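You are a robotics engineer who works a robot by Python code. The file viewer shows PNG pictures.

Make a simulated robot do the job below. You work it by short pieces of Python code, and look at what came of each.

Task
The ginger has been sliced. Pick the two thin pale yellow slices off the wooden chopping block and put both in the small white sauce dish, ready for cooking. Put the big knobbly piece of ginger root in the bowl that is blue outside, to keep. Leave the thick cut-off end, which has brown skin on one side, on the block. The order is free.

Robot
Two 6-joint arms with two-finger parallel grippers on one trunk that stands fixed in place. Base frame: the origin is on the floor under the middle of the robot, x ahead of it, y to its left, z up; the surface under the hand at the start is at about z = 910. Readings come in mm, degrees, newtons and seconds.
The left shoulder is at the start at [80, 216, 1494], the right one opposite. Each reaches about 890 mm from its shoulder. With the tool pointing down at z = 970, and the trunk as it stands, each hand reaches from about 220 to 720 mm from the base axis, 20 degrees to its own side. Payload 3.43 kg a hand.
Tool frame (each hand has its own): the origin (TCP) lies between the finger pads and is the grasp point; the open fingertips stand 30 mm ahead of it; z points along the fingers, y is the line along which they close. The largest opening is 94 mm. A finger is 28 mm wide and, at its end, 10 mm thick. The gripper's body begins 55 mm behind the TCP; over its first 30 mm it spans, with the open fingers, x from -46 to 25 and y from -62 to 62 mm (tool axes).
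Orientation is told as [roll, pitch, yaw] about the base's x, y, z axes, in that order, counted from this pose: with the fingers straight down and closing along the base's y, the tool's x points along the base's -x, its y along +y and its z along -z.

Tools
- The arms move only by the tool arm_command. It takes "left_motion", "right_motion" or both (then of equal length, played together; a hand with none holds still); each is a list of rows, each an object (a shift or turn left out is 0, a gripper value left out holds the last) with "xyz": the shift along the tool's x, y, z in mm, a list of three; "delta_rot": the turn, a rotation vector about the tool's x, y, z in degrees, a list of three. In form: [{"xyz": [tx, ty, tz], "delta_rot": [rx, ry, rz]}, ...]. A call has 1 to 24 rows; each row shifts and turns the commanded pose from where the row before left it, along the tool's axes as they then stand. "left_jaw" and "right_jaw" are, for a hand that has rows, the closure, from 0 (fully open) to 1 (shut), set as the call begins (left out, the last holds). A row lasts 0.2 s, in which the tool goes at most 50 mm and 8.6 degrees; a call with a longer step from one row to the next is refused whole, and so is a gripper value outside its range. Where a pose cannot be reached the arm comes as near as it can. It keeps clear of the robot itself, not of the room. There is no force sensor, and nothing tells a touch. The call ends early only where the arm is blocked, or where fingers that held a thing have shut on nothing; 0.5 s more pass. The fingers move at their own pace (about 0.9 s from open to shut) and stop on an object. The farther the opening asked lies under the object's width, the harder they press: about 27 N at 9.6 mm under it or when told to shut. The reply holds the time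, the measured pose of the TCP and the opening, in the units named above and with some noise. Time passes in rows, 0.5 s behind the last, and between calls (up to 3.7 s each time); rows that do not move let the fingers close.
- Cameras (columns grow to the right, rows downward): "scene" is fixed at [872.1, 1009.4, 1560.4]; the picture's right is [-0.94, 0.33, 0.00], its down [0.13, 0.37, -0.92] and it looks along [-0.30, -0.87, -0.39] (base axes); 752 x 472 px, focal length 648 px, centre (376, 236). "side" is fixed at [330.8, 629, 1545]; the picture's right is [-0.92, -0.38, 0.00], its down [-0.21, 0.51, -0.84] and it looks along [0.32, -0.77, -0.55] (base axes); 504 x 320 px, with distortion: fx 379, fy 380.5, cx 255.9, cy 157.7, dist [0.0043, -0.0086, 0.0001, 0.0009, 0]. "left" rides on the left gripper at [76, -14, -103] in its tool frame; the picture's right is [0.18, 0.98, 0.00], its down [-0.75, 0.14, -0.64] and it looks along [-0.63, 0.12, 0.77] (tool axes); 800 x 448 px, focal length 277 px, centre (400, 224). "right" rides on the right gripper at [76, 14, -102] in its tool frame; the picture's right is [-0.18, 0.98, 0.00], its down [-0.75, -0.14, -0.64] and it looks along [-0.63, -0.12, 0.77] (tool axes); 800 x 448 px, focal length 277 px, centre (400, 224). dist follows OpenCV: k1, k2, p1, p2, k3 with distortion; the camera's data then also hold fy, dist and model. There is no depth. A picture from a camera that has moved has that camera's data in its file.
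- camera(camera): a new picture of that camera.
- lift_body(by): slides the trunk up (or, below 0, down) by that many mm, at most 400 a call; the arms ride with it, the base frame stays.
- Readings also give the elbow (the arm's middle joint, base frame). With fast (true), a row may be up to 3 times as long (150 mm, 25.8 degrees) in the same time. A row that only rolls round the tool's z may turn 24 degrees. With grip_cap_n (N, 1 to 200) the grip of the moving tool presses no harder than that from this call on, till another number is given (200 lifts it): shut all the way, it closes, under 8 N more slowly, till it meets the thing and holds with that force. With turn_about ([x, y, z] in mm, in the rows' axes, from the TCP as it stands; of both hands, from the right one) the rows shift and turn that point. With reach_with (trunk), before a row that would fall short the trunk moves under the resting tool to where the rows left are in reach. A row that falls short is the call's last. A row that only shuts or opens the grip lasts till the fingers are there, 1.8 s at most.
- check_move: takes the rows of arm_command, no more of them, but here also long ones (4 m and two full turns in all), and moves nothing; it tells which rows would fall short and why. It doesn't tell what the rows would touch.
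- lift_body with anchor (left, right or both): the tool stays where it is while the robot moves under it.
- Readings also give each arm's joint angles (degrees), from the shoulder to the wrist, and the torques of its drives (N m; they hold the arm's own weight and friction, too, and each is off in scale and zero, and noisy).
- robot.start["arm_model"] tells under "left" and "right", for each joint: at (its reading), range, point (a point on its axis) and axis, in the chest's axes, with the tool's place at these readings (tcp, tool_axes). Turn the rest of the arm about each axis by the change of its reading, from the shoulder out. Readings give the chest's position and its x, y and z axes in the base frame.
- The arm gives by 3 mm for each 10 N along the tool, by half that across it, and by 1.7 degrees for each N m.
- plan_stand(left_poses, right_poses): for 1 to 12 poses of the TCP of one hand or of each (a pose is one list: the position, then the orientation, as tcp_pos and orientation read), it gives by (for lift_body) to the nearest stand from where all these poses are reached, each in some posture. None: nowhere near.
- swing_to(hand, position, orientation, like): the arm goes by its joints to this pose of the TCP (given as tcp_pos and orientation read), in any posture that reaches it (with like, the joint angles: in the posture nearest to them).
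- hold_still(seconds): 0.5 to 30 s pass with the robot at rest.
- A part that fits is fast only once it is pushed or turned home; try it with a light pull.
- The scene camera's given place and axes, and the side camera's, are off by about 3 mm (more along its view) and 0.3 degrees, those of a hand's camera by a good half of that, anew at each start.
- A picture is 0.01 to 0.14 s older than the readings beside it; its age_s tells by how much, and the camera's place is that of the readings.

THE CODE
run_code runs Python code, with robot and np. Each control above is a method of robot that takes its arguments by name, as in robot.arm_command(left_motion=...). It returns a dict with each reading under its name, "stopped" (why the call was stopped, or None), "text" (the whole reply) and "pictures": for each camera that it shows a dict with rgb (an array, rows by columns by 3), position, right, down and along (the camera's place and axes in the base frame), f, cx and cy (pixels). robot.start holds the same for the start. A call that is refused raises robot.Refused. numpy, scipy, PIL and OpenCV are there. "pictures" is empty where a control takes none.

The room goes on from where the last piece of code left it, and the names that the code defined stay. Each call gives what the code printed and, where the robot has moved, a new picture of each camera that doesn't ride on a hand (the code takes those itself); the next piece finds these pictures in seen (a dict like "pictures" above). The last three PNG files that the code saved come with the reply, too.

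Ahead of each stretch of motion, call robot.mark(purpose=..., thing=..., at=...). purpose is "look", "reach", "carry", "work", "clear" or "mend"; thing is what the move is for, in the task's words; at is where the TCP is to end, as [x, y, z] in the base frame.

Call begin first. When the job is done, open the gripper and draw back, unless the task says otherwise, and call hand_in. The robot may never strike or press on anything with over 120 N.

Request:
begin()

```text
The code runs in /workdir/runs/start0.
t: 0.0
left_tcp_pos: [682.8, 216.0, 1171.2]
left_orientation: [0.0, 0.0, 0.0]
left_finger_gap: 94.0
left_joint angles: [0.0, 48.6, 0.0, 65.1, 0.0, -113.7, 0.0]
left_joint torques: [-1.56, 16.11, -1.06, 6.05, 0.06, -0.1, -0.41]
left_elbow: [377.4, 215.9, 1284.3]
right_tcp_pos: [682.2, -214.7, 1162.6]
right_orientation: [0.0, -0.1, 0.0]
right_finger_gap: 94.2
right_joint angles: [0.0, 48.1, 0.0, 64.5, 0.0, -112.6, 0.0]
right_joint torques: [1.14, 19.35, 0.64, 7.0, 0.14, 0.01, -0.23]
right_elbow: [374.4, -217.5, 1280.5]
trunk travel left (down, up): [-825.0, 15.0]
chest position: [-0.1, 0.4, 1492.8]
chest axes: [[1.0, 0.0, -0.0003], [0.0, 1.0, 0.0], [0.0003, 0.0, 1.0]]
at 0 s; pictures: scene, side
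```

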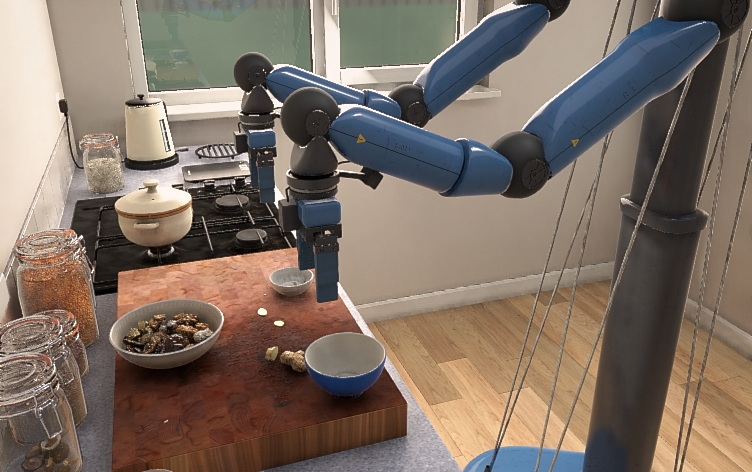

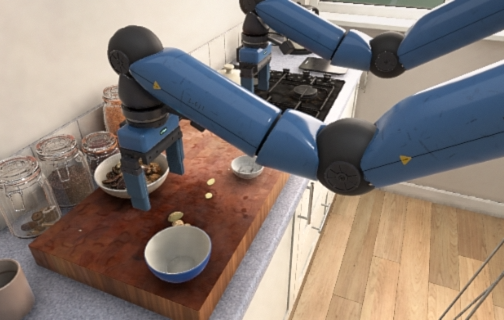

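```python
from PIL import Image
import cv2
print(robot.start.keys())
P={}
for c in ['scene','side','left','right']:
    r=robot.camera(camera=c); P[c]=r['pictures'][c]
    print(c,{k:v for k,v in P[c].items() if k!='rgb'})
Image.fromarray(P['left']['rgb']).resize((1600,896),Image.LANCZOS).save('l.png')
Image.fromarray(P['right']['rgb']).resize((1600,896),Image.LANCZOS).save('r.png')
Image.fromarray(P['scene']['rgb'][250:420,220:420]).resize((1200,1020),Image.LANCZOS).save('s.png')
print(robot.start['arm_model'])
```

```text
dict_keys(['stopped', 'text', 't', 'left_tcp_pos', 'left_orientation', 'left_finger_gap', 'left_joint angles', 'left_joint torques', 'left_elbow', 'right_tcp_pos', 'right_orientation', 'right_finger_gap', 'right_joint angles', 'right_joint torques', 'right_elbow', 'trunk travel left (down, up)', 'chest position', 'chest axes', 'pictures', 'arm_model'])
scene {'position': array([ 872.1, 1009.4, 1560.4]), 'right': array([-0.9438,  0.3304,  0.    ]), 'down': array([ 0.1301,  0.3715, -0.9193]), 'along': array([-0.3038, -0.8676, -0.3936]), 'f': 648.4, 'cx': 376.0, 'cy': 236.0, 'age_s': 0.084}
side {'position': array([ 330.8,  629. , 1545. ]), 'right': array([-0.9244, -0.3814,  0.    ]), 'down': array([-0.2098,  0.5083, -0.8352]), 'along': array([ 0.3186, -0.7721, -0.5499]), 'f': 379.0, 'cx': 255.9, 'cy': 157.7, 'fy': 380.5, 'dist': array([ 0.0043, -0.0086,  0.0001,  0.0009,  0.    ]), 'model': 'radial', 'age_s': 0.074}
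left {'position': array([ 605.9,  201.9, 1273.3]), 'right': array([-1.843e-01,  9.829e-01,  6.000e-04]), 'down': array([0.7543, 0.1411, 0.6411]), 'along': array([ 0.63  ,  0.1187, -0.7674]), 'f': 277.2, 'cx': 400.0, 'cy': 224.0, 'age_s': 0.041}
right {'position': array([ 606.1, -200.4, 1262.2]), 'right': array([ 0.1833,  0.9831, -0.0012]), 'down': array([ 0.7548, -0.14  ,  0.6408]), 'along': array([ 0.6298, -0.1184, -0.7677]), 'f': 277.2, 'cx': 400.0, 'cy': 224.0, 'age_s': 0.04}
{'left': {'at': [0.0, 48.62, 0.0, 65.07, 0.0, -113.7, 0.01], 'range': [[-107.0, 107.0], [-66.0, 124.0], [0.0, 0.0], [2.0, 147.0], [-164.0, 164.0], [-115.0, 115.0], [-172.0, 172.0]], 'point': [[79.4, 215.6, 102.1], [79.5, 215.6, 0.2], [161.1, 215.6, -71.6], [376.0, 215.6, -211.5], [483.9, 215.6, -204.5], [681.6, 215.6, -117.6], [681.6, 215.6, -187.6]], 'axis': [[-0.0003, 0.0, 1.0], [0.0, -1.0, 0.0], [0.0, 0.0, 0.0], [0.0, -1.0, 0.0], [-0.9156, 0.0, -0.4022], [0.0, -1.0, 0.0], [-0.0003, 0.0, 1.0]], 'slides': [False, False, False, False, False, False, False], 'tcp': [681.7, 215.6, -322.6], 'tool_axes': [[-1.0, -0.0001, -0.0003], [-0.0001, 1.0, 0.0], [0.0003, 0.0, -1.0]]}, 'right': {'at': [0.0, 48.15, 0.0, 64.46, -0.01, -112.61, -0.02], 'range': [[-107.0, 107.0], [-66.0, 124.0], [0.0, 0.0], [2.0, 147.0], [-164.0, 164.0], [-115.0, 115.0], [-172.0, 172.0]], 'point': [[79.4, -215.6, 102.1], [79.5, -215.6, 0.2], [160.5, -215.6, -72.3], [374.2, -215.6, -213.9], [482.3, -215.6, -209.0], [681.6, -215.6, -125.9], [681.6, -215.6, -195.9]], 'axis': [[0.0003, 0.0, -1.0], [0.0001, -1.0, 0.0], [0.0, 0.0, 0.0], [0.0001, -1.0, 0.0], [0.923, 0.0, 0.3848], [0.0, -1.0, 0.0002], [0.0004, -0.0002, -1.0]], 'slides': [False, False, False, False, False, False, False], 'tcp': [681.7, -215.6, -330.9], 'tool_axes': [[-1.0, -0.0003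, -0.0004], [-0.0003, 1.0, -0.0002], [0.0004, -0.0002, -1.0]]}}
at 0 s; pictures: l.png, r.png, s.png
```

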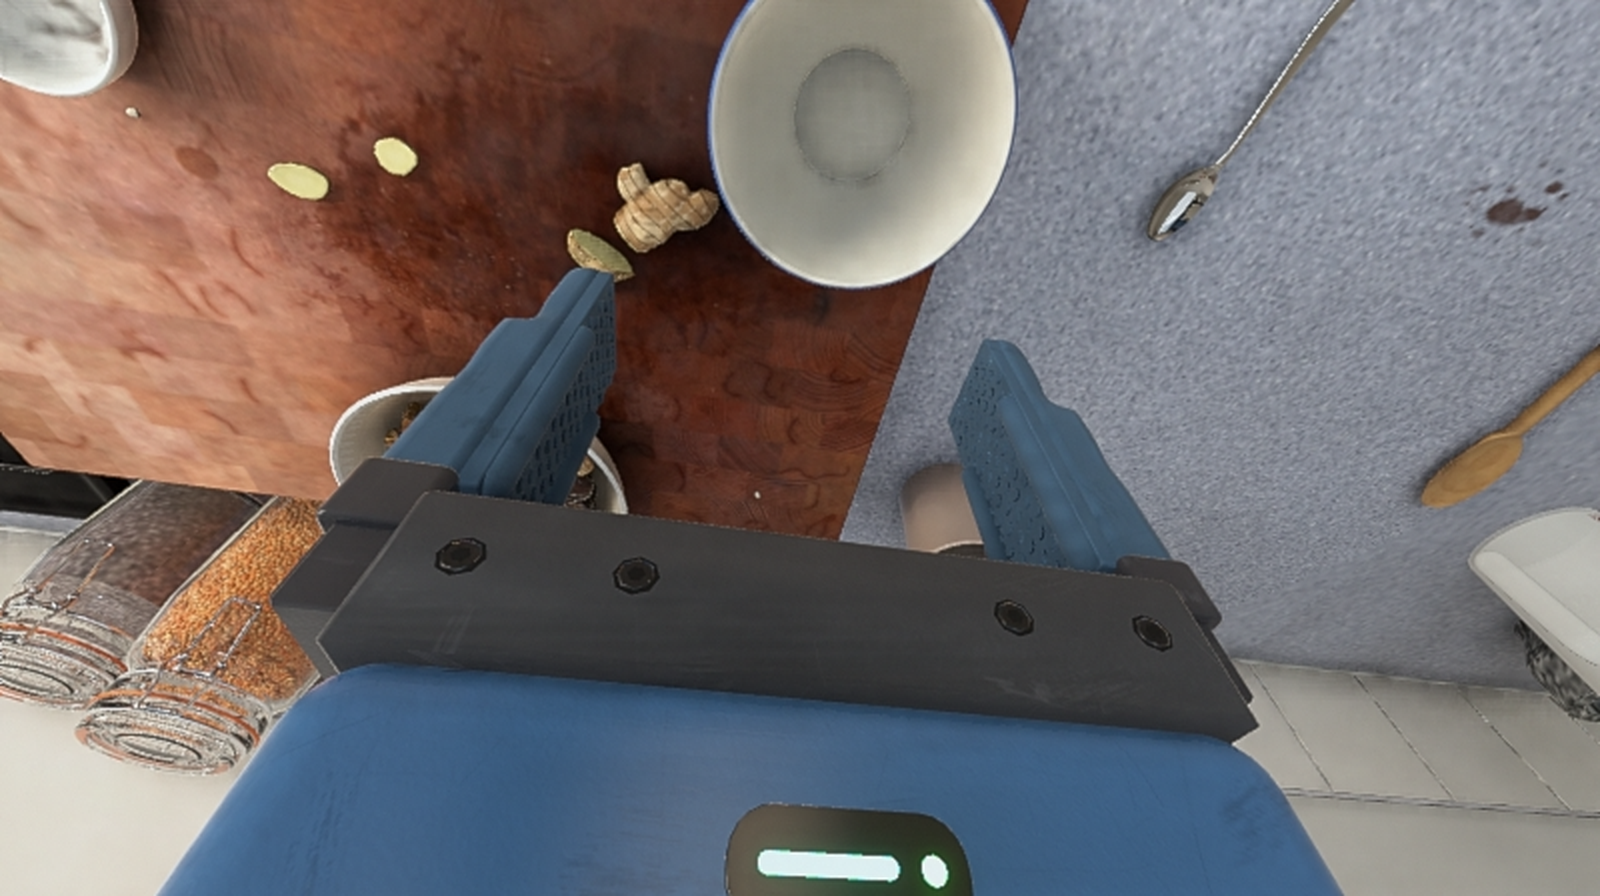

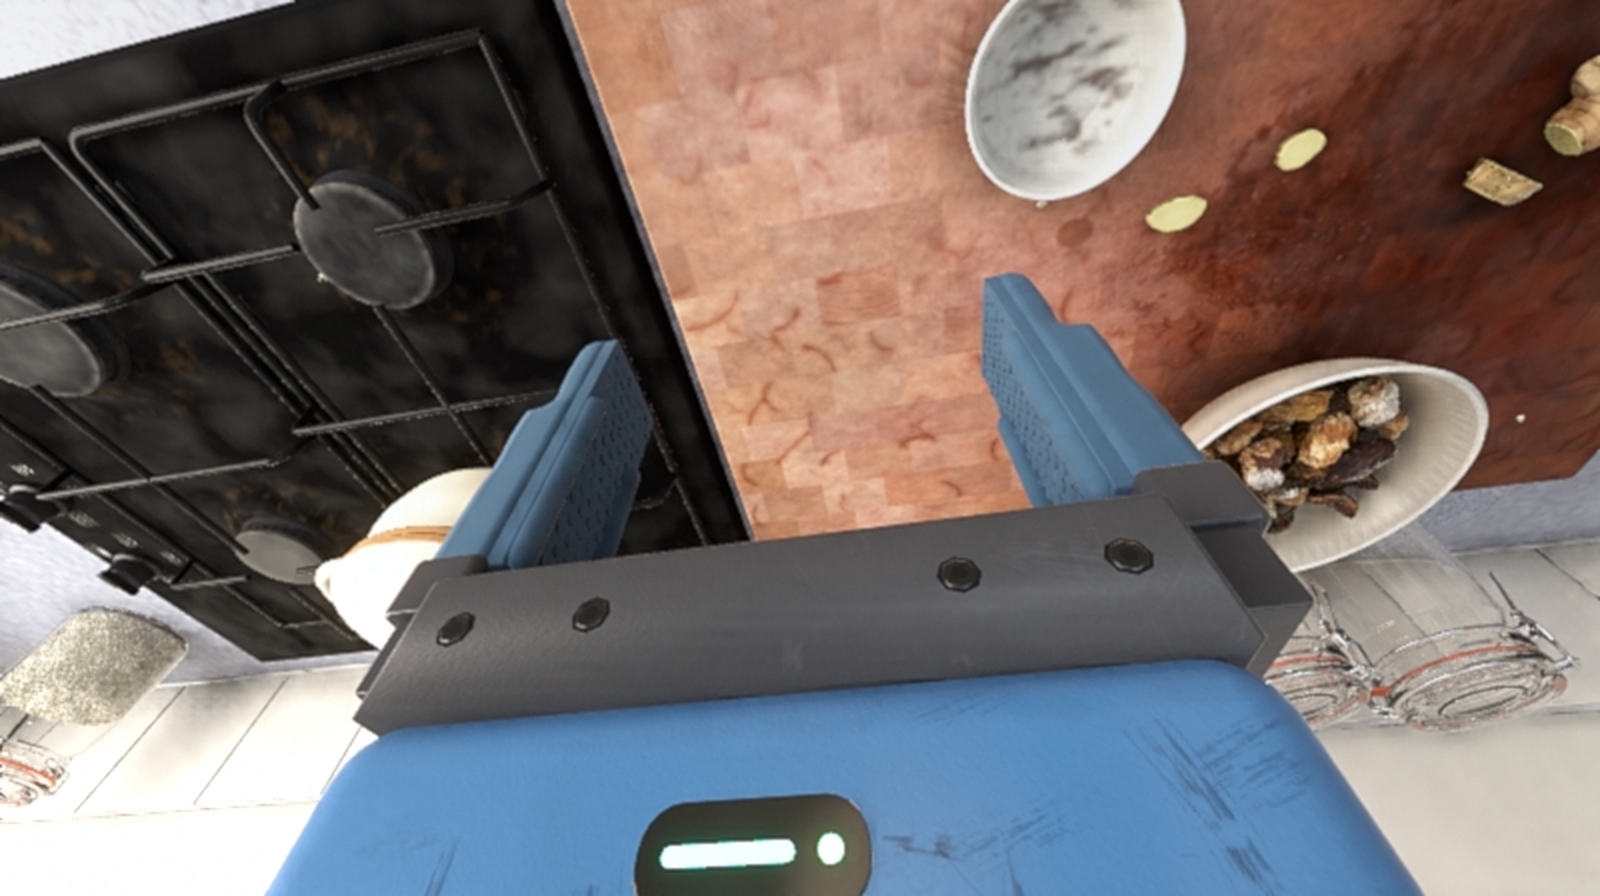

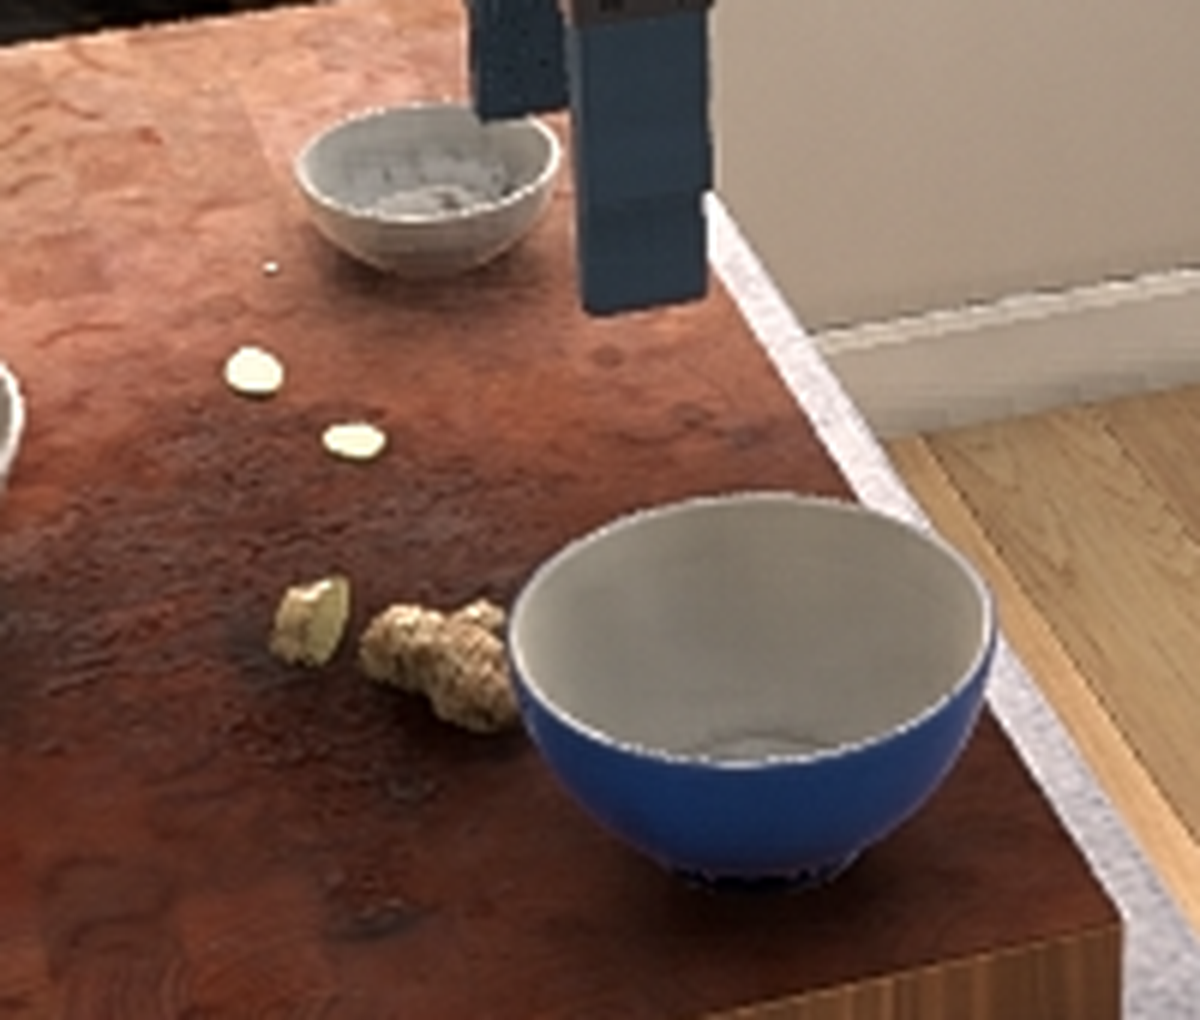

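```python
from scipy.spatial.transform import Rotation as Rot
from scipy import ndimage as ndi
def ray(p,u,v):
    if 'dist' in p:
        K=np.array([[p['f'],0,p['cx']],[0,p['fy'],p['cy']],[0,0,1]])
        x,y=cv2.undistortPoints(np.array([[[u,v]]],float),K,np.array(p['dist'])).ravel()
    else:
        x=(u-p['cx'])/p['f']; y=(v-p['cy'])/p['f']
    d=np.array(p['along'])+x*np.array(p['right'])+y*np.array(p['down'])
    return np.array(p['position']),d/np.linalg.norm(d)
def proj(p,X):
    d=np.array(X,float)-p['position']
    z=d@p['along']
    return np.stack([p['cx']+p['f']*(d@p['right'])/z,p['cy']+p.get('fy',p['f'])*(d@p['down'])/z],-1)
def tri(obs):
    A=np.zeros((3,3));b=np.zeros(3);R=[]
    for p,u,v in obs:
        o,d=ray(p,u,v);M=np.eye(3)-np.outer(d,d);A+=M;b+=M@o;R.append((o,M))
    X=np.linalg.solve(A,b)
    return X,[round(float(np.linalg.norm(M@(X-o))),1) for o,M in R]
def onz(p,u,v,z):
    o,d=ray(p,u,v);return o+d*(z-o[2])/d[2]
def blob(p,u,v,w=14):
    im=p['rgb'].astype(float); u=int(u);v=int(v)
    s=im[v-w:v+w+1,u-w:u+w+1,1]
    bg=np.median(s[[0,-1]]); fg=np.median(s[w-1:w+2,w-1:w+2])
    m=s>(bg+fg)/2
    l,n=ndi.label(m); m=l==l[w,w]
    md=ndi.binary_dilation(m,iterations=1)
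    wt=np.clip((s-bg)/(fg-bg),0,1)*md
    yy,xx=np.mgrid[v-w:v+w+1,u-w:u+w+1]
    return (wt*xx).sum()/wt.sum()+.5,(wt*yy).sum()/wt.sum()+.5
def crop(p,u0,v0,u1,v1,k,name):
    Image.fromarray(p['rgb'][v0:v1,u0:u1]).resize(((u1-u0)*k,(v1-v0)*k),Image.BICUBIC).save(name)
A={'scene':(262,312,8),'side':(211,182,7),'left':(149,90,22),'right':(588,107,22)}
B={'scene':(279,323,8),'side':(208,195,7),'left':(198,78,22),'right':(650,75,22)}
for S in (A,B):
    o={c:(P[c],)+blob(P[c],*S[c]) for c in S}
    print({c:np.round(o[c][1:],1) for c in o})
    print('all',tri(list(o.values())),'hands',tri([o['left'],o['right']]))
crop(P['side'],130,140,290,300,7,'s.png')
crop(P['left'],260,60,400,160,9,'l.png')
crop(P['right'],700,10,800,120,9,'r.png')
```

```text
{'scene': array([262.4, 311.7]), 'side': array([211.1, 181.7]), 'left': array([149.5,  90.3]), 'right': array([588.3, 107. ])}
all (array([726.68637056, -31.41320089, 971.53350784]), [1.9, 1.6, 1.1, 1.5]) hands (array([726.78388381, -31.3414298 , 973.44771417]), [0.4, 0.4])
{'scene': array([279.1, 323.3]), 'side': array([208.8, 195.5]), 'left': array([197.5,  78.1]), 'right': array([650.2,  74.7])}
all (array([706.17322928,  18.73991157, 971.17357565]), [1.7, 1.6, 0.8, 1.7]) hands (array([706.43098128,  18.73771394, 972.87439345]), [0.6, 0.6])
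at 0 s; pictures: s.png, l.png, r.png
```

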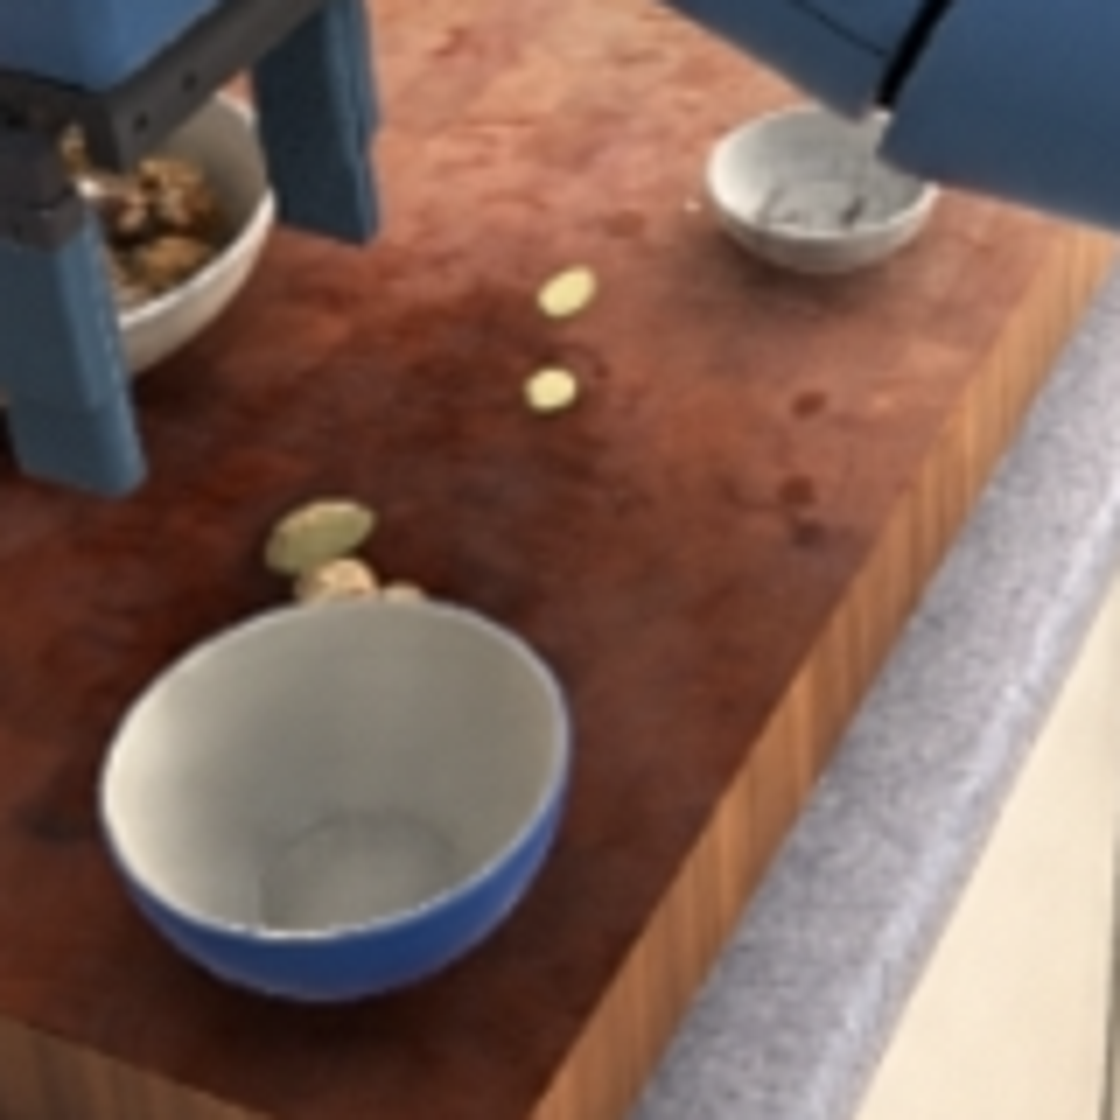

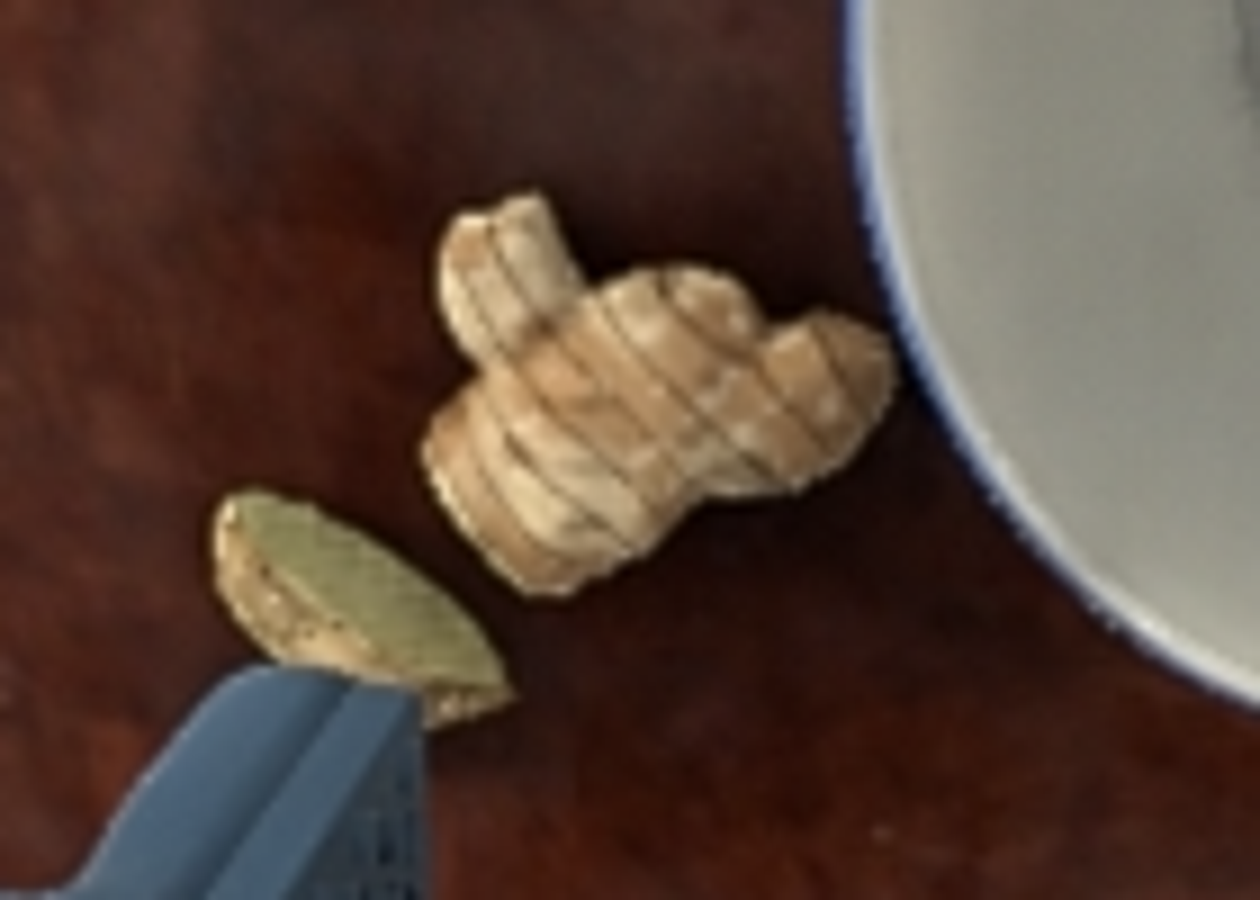

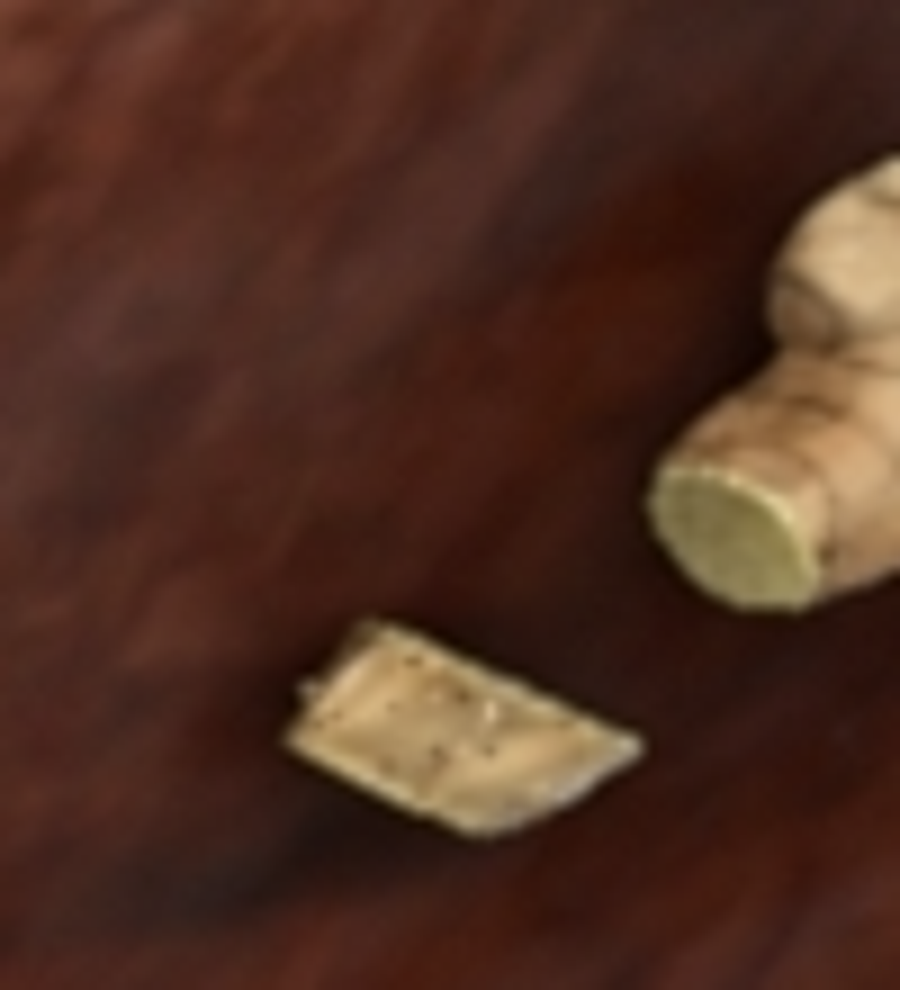

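```python
from scipy.optimize import least_squares
from PIL import ImageDraw
def ortho(p,z,x0,x1,y0,y1,k,name=None,grid=10):
    # up = +x, left = +y
    xs=x1-(np.arange(int((x1-x0)*k))+.5)/k; ys=y1-(np.arange(int((y1-y0)*k))+.5)/k
    X,Y=np.meshgrid(xs,ys,indexing='ij')
    uv=proj(p,np.stack([X,Y,np.full_like(X,z)],-1)).astype(np.float32)-.5
    im=cv2.remap(p['rgb'],uv[...,0],uv[...,1],cv2.INTER_CUBIC)
    I=Image.fromarray(im)
    if grid:
        d=ImageDraw.Draw(I,'RGBA')
        for x in range(int(np.ceil(x0/grid)*grid),int(x1),grid):
            d.line([(0,(x1-x)*k),(I.width,(x1-x)*k)],fill=(0,255,255,60)); d.text((2,(x1-x)*k),str(x),fill=(255,255,255,255))
        for y in range(int(np.ceil(y0/grid)*grid),int(y1),grid):
            d.line([((y1-y)*k,0),((y1-y)*k,I.height)],fill=(0,255,255,60)); d.text(((y1-y)*k,2),str(y),fill=(255,255,255,255))
    if name: I.save(name)
    return I
def fitrim(obs,x0):
    def res(q):
        return [np.linalg.norm(onz(p,u,v,q[2])[:2]-q[:2])-q[3] for p,u,v in obs]
    s=least_squares(res,x0);return s.x.round(1),np.round(s.fun,1)
sc=lambda u,v:(P['scene'],220+u/6,250+v/6)
sd=lambda u,v:(P['side'],130+u/7,140+v/7)
L=lambda u,v:(P['left'],u/2,v/2)
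Rr=lambda u,v:(P['right'],u/2,v/2)
print('bowl',fitrim([sc(507,640),sc(760,493),sc(995,620),sc(740,768),sd(102,800),sd(400,598),sd(570,750),sd(290,940),L(709,120),L(860,289),L(1017,110),L(760,243)],[640,210,1040,65]))
print('dish',fitrim([sc(296,170),sc(430,103),sc(560,155),sc(420,222),sd(706,180),sd(820,238),sd(800,107),Rr(966,110),Rr(1050,200),Rr(1186,40),Rr(1140,150),L(60,96)],[660,-90,1000,45]))
ortho(P['left'],985,650,790,80,220,7,'l.png')
I1=ortho(P['left'],972,680,760,-60,45,8);I2=ortho(P['right'],972,680,760,-60,45,8)
I=Image.new('RGB',(I1.width*2,I1.height));I.paste(I1,(0,0));I.paste(I2,(I1.width,0));I.save('r.png')
ortho(P['scene'],985,650,790,80,220,7,'s.png')
```

```text
bowl (array([ 647.8,  234.1, 1028. ,   59.6]), array([ 0.4, -0.6, -0.6,  0.8, -1. ,  0.7,  1.6, -1.5, -0.3,  2. ,  0.5,
       -2. ]))
dish (array([657.7, -99.2, 997.8,  42. ]), array([-1. , -2. ,  1.2,  2.7, -2.5, -2.5,  3.4, -0.5,  0.6,  0.4,  0.7,
       -0.7]))
at 0 s; pictures: l.png, r.png, s.png
```

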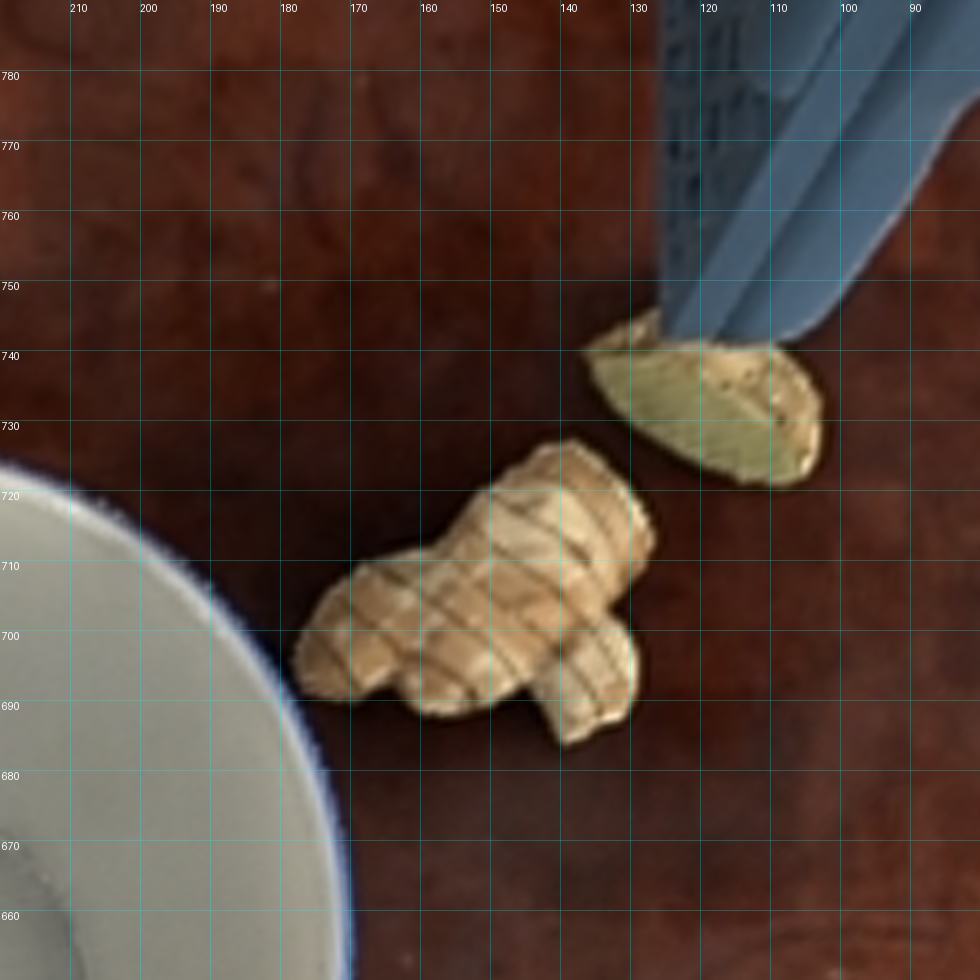

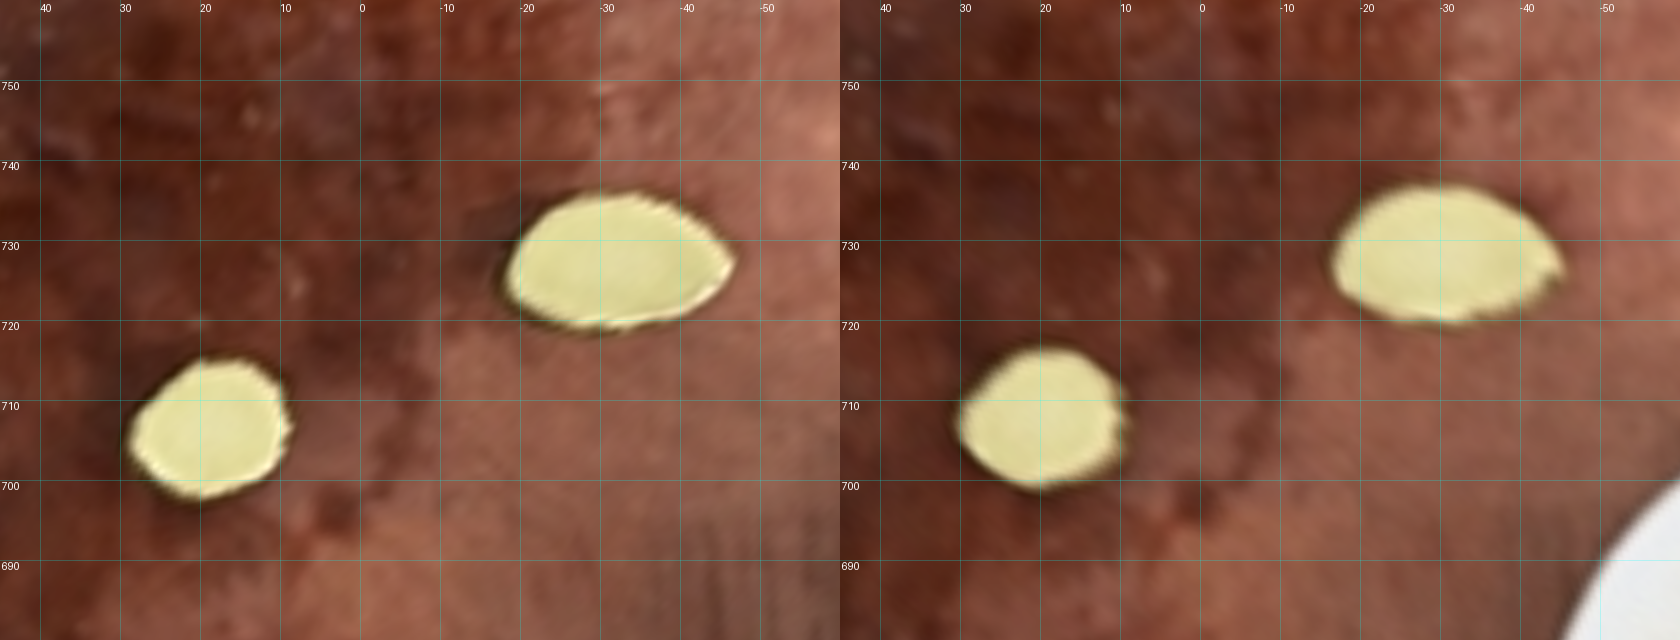

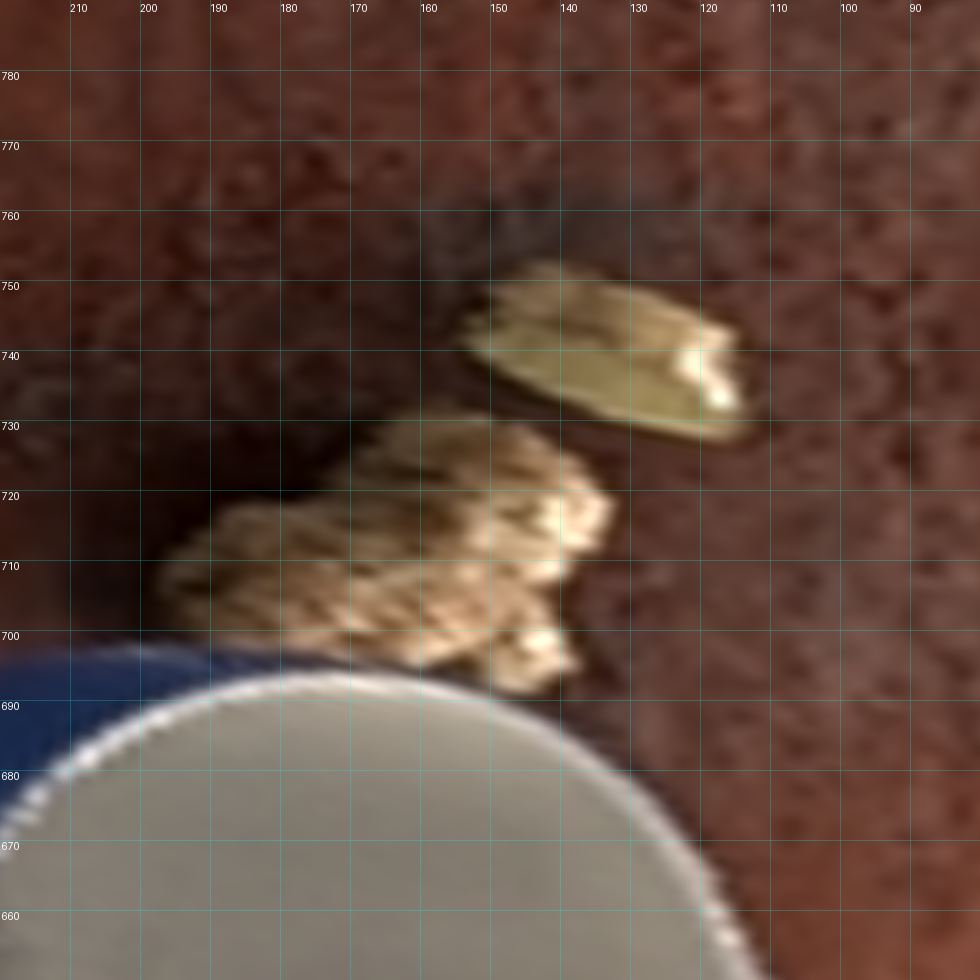

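```python
R0=np.diag([-1.,1,-1])
def Rm(o): return Rot.from_euler('xyz',o,degrees=True).as_matrix()@R0
def ori(R): return Rot.from_matrix(R@R0.T).as_euler('xyz',degrees=True)
print('bowl floor',fitrim([L(795,115),L(853,46),L(910,112),L(850,183),sd(258,890),sd(370,812),sd(455,855),sd(300,835),sc(760,735),sc(690,748)],[648,234,980,26]))
print('floor centre',[onz(P['left'],853/2,114/2,z).round(1) for z in (975,980,985)])
print('rim left only',[onz(P['left'],u/2,v/2,1030).round(1) for u,v in [(709,120),(860,289),(1017,110),(760,243),(748,5),(988,5)]])
def show(r): print(r['text'])
show(robot.plan_stand(left_poses=[[700,147.5,1003,0,0,-57],[700,147.5,1085,0,0,-57],[648,234,1085,0,0,-57],[648,234,1020,0,0,-57]]))
show(robot.plan_stand(right_poses=[[727,-31,999,0,0,90],[706,19,999,0,0,90],[727,-31,1050,0,0,90]]))
rs=[robot.camera(camera='left') for i in range(6)]
print(rs[0].keys())
for r in rs: print(r.get('left_tcp_pos'),r.get('right_tcp_pos'),r['pictures']['left']['position'])
# overlay of rings on the bowl in the scene picture
I=Image.fromarray(P['scene']['rgb'][320:410,290:400]).resize((1100,900),Image.BICUBIC);d=ImageDraw.Draw(I)
for rr,z in [(60,1028),(56,1010),(48,995),(38,984),(26,975),(24,968)]:
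    a=np.linspace(0,2*np.pi,80);uv=proj(P['scene'],np.stack([647.8+rr*np.cos(a),234.1+rr*np.sin(a),0*a+z],-1))
    d.line([((u-290)*10,(v-320)*10) for u,v in uv],fill=(0,255,0))
I.save('s.png')
```

```text
bowl floor (array([648.3, 234.1, 976.3,  27.4]), array([-1.4, -0.2,  0. ,  0.9, -1. ,  1.4,  1.4,  0.2, -1. , -0.2]))
floor centre [array([646.7, 234.9, 975. ]), array([646.1, 234.4, 980. ]), array([645.4, 233.8, 985. ])]
rim left only [array([ 651.3,  175.1, 1030. ]), array([ 706.6,  249.1, 1030. ]), array([ 626.5,  289.6, 1030. ]), array([ 694.2,  200.8, 1030. ]), array([ 614.4,  185.5, 1030. ]), array([ 599.2,  266.4, 1030. ])]
by: None
by: None
dict_keys(['stopped', 'text', 'taken', 'pictures'])
None None [ 605.9  201.9 1273.3]
None None [ 605.9  201.9 1273.3]
None None [ 605.9  201.9 1273.3]
None None [ 605.9  201.9 1273.3]
None None [ 605.9  201.9 1273.3]
None None [ 605.9  201.9 1273.3]
at 0 s; pictures: scene, side, s.png
```

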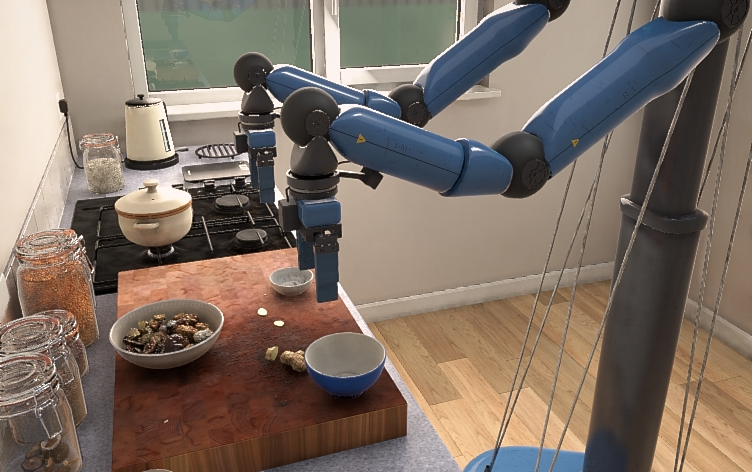

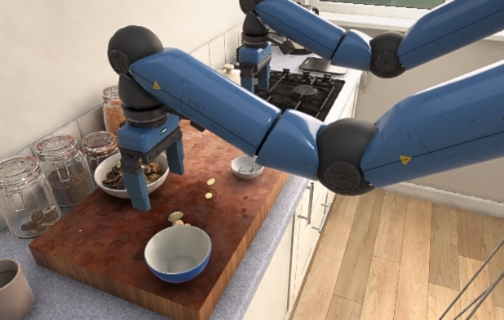

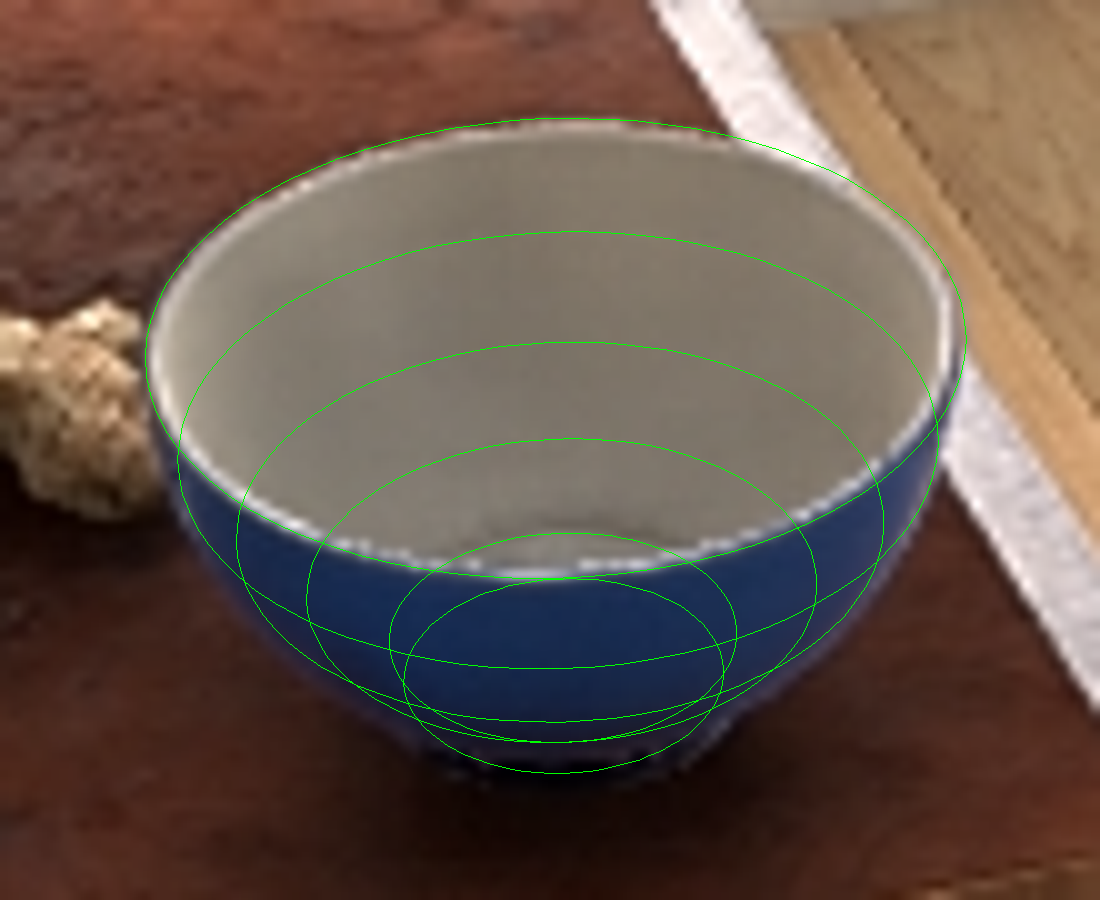

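```python
for p in [[700,147.5,1003,0,0,-57],[700,147.5,1085,0,0,-57],[648,234,1085,0,0,-57],[648,234,1020,0,0,-57],[706,19,999,0,0,-90],[727,-31,999,0,0,-90]]:
    print('L',p,robot.plan_stand(left_poses=[p])['text'])
for p in [[727,-31,999,0,0,90],[727,-31,999,0,0,-90],[727,-31,999,0,0,0],[706,19,999,0,0,90],[727,-31,1050,0,0,90],[658,-99,1020,0,0,90]]:
    print('R',p,robot.plan_stand(right_poses=[p])['text'])
SH={'left':np.array([79.4,215.6]),'right':np.array([79.4,-215.6])}
def Rt(hand,pos,yaw,tilt):
    a=np.array(pos[:2])-SH[hand];a=a/np.linalg.norm(a)
    return Rot.from_rotvec(np.radians(tilt)*np.array([a[1],-a[0],0])).as_matrix()@Rm([0,0,yaw])
for pos in ([727,-31,999],[706,19,999]):
  for t in (1,2,3,5,8):
    print(pos,t,robot.plan_stand(right_poses=[pos+ori(Rt('right',pos,90,t)).tolist()])['text'])
def row(p0,Ra,p1,Rb):
    return {'xyz':(Ra.T@(np.array(p1,float)-p0)).tolist(),'delta_rot':Rot.from_matrix(Ra.T@Rb).as_rotvec(degrees=True).tolist()}
C={h:(np.array(robot.start[h+'_tcp_pos']),Rm(robot.start[h+'_orientation'])) for h in SH}
show(robot.check_move(right_motion=[row(*C['right'],[727,-31,999],Rm([0,0,90]))]))
show(robot.check_move(right_motion=[row(*C['right'],[706,19,999],Rm([0,0,90]))]))
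show(robot.check_move(left_motion=[row(*C['left'],[700,147.5,1003],Rm([0,0,-57]))]))
```

```text
L [700, 147.5, 1003, 0, 0, -57] by: -200.0
L [700, 147.5, 1085, 0, 0, -57] by: -100.0
L [648, 234, 1085, 0, 0, -57] by: 0.0
L [648, 234, 1020, 0, 0, -57] by: -100.0
L [706, 19, 999, 0, 0, -90] by: None
L [727, -31, 999, 0, 0, -90] by: None
R [727, -31, 999, 0, 0, 90] by: None
R [727, -31, 999, 0, 0, -90] by: None
R [727, -31, 999, 0, 0, 0] by: None
R [706, 19, 999, 0, 0, 90] by: None
R [727, -31, 1050, 0, 0, 90] by: None
R [658, -99, 1020, 0, 0, 90] by: -100.0
[727, -31, 999] 1 by: None
[727, -31, 999] 2 by: None
[727, -31, 999] 3 by: None
[727, -31, 999] 5 by: None
[727, -31, 999] 8 by: -300.0
[706, 19, 999] 1 by: None
[706, 19, 999] 2 by: None
[706, 19, 999] 3 by: None
[706, 19, 999] 5 by: None
[706, 19, 999] 8 by: -300.0
right hand would fall short: row 1 (row 1: the arm is stretched; short by 84.0 mm and 30.0 degrees; the last pose is in reach with the trunk moved by -200.0 mm; with reach_with the robot looks for a place from which the rows are in reach)
right hand would fall short: row 1 (row 1: the arm is stretched; short by 83.0 mm and 26.0 degrees; the last pose is in reach with the trunk moved by -150.0 mm; with reach_with the robot looks for a place from which the rows are in reach)
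every row is in reach
at 0 s; pictures: scene, side
```

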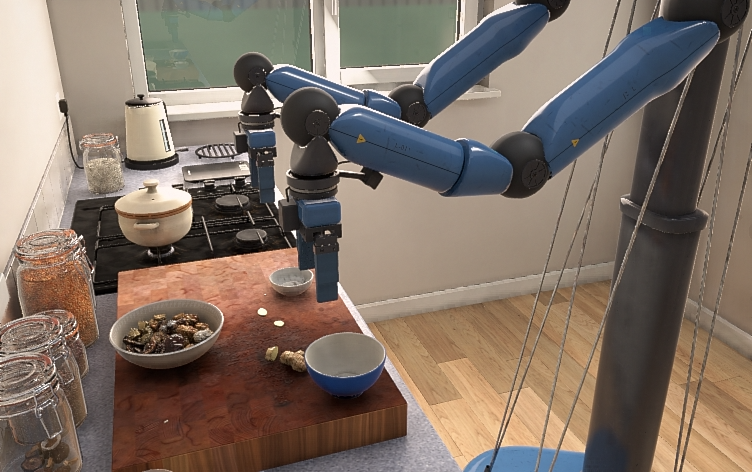

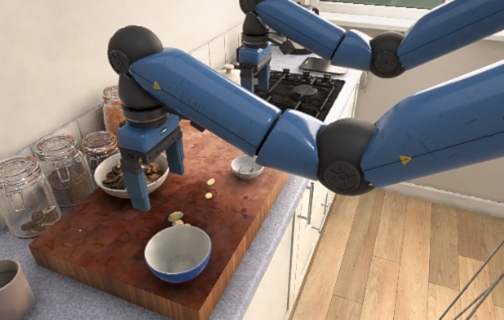

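```python
from scipy.spatial.transform import Slerp
def margins(hand,pos,R,chest):
    w=np.array(pos)-205*R[:,2];r=np.linalg.norm(w[:2]-SH[hand]);h=w[2]-chest;d=np.hypot(r,h)
    if d>683.5:return round(d),None
    b=np.arccos((d*d+319.7**2-364.3**2)/(2*d*319.7));e=np.arctan2(h,r)+b+np.radians(6.6)
    a=(w[:2]-SH[hand])/r;f=np.array([*(a*np.cos(e)),np.sin(e)])
    return round(d),round(float(np.degrees(np.arccos(f@R[:,2]))),1)
def bez(pts,s):
    pts=[np.array(p,float) for p in pts]
    while len(pts)>1: pts=[a*(1-s)+b*s for a,b in zip(pts,pts[1:])]
    return pts[0]
def path(hand,pts,R1,n,rot=(0,1),start=None):
    p0,Ra=start or C[hand]
    ss=np.linspace(0,1,300);cv=np.array([bez([p0]+list(pts),s) for s in ss])
    al=np.r_[0,np.cumsum(np.linalg.norm(np.diff(cv,axis=0),axis=1)+1e-9)];al/=al[-1]
    sl=Slerp([0,1],Rot.from_matrix([Ra,R1]));out=[]
    for i in range(1,n+1):
        t=i/n;s=.25*t+.75*(3*t*t-2*t**3)
        out.append((bez([p0]+list(pts),np.interp(s,al,ss)),sl(np.clip((s-rot[0])/(rot[1]-rot[0]),0,1)).as_matrix()))
    return out
def rows(hand,ps):
    q=[C[hand]]+ps
    return [row(*a,*b) for a,b in zip(q,q[1:])]
LAST={}
def go(cap=None,**k):
    a={}
    for h in SH:
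        if h in k:
            a[h+'_motion']=rows(h,k[h])
            if h+'_gap' in k:a[h+'_jaw']=float(1-k[h+'_gap']/94)
    if cap:a['grip_cap_n']=cap
    r=robot.arm_command(**a);LAST.update(r)
    print('stopped',r['stopped'],'t',r['t'],'chest',r['chest position'])
    for h in SH:
        if h in k:
            C[h]=k[h][-1]
            print(h,'cmd',C[h][0].round(1),ori(C[h][1]).round(1),'is',r[h+'_tcp_pos'],r[h+'_orientation'],'gap',r[h+'_finger_gap'],'\n  q',r[h+'_joint angles'],'tau',r[h+'_joint torques'])
    if r['stopped']: print(r['text'])
    return r
def pic(c): return robot.camera(camera=c)['pictures'][c]
Rg=Rm([0,0,-57])
for p in ([700,147.5,1003],[700,147.5,1065],[648,234,1075],[648,234,1020]): print(p,margins('left',p,Rg,1448))
robot.mark(purpose='reach',thing='big knobbly piece of ginger root',at=[700,147.5,1003])
r=robot.lift_body(by=-45);show(r)
C={h:(np.array(r[h+'_tcp_pos']),Rm(r[h+'_orientation'])) for h in SH}
ps=path('left',[[696,160,1115],[700,147.5,1055]],Rg,10)
ck=robot.check_move(left_motion=rows('left',ps));show(ck)
if 'every row' in ck['text']:
    r=go(left=ps,left_gap=58)
    print(r['pictures'].keys())
    L1=pic('left');Image.fromarray(L1['rgb']).resize((1600,896),Image.LANCZOS).save('l.png')
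    ortho(L1,982,650,770,90,210,8,'o.png')
```

```text
[700, 147.5, 1003] (669, 88.5)
[700, 147.5, 1065] (649, 100.3)
[648, 234, 1075] (593, 112.2)
[648, 234, 1020] (611, 103.8)
t: 1.2
left_tcp_pos: [682.0, 215.6, 1125.8]
left_orientation: [0.0, 0.0, 0.0]
left_finger_gap: 94.0
left_joint angles: [0.0, 48.8, 0.0, 64.9, 0.0, -113.6, 0.0]
left_joint torques: [-1.54, 15.87, -1.14, 5.54, 0.03, 0.05, -0.43]
left_elbow: [375.9, 216.4, 1236.9]
right_tcp_pos: [683.3, -216.1, 1117.2]
right_orientation: [0.0, -0.1, 0.0]
right_finger_gap: 94.2
right_joint angles: [0.0, 48.3, 0.0, 64.3, 0.0, -112.6, 0.0]
right_joint torques: [1.56, 19.08, 0.9, 6.42, 0.18, 0.12, -0.13]
right_elbow: [374.5, -214.3, 1234.4]
trunk travel left (down, up): [-780.0, 60.0]
chest position: [-0.5, 0.6, 1450.1]
chest axes: [[1.0, 0.0, 0.0001], [0.0, 1.0, 0.0], [-0.0001, 0.0, 1.0]]
every row is in reach
stopped None t 3.5 chest [-0.4, -1.6, 1449.7]
left cmd [ 700.   147.5 1055. ] [  0.   0. -57.] is [701.1, 145.8, 1058.0] [0.0, -0.2, -56.9] gap 58.0 
  q [-6.3, 51.0, 0.0, 47.9, 0.2, -98.9, -50.6] tau [-0.18, 13.8, -1.04, 4.88, -0.16, -0.58, -0.54]
dict_keys([])
at 4 s; pictures: scene, side, l.png, o.png
```

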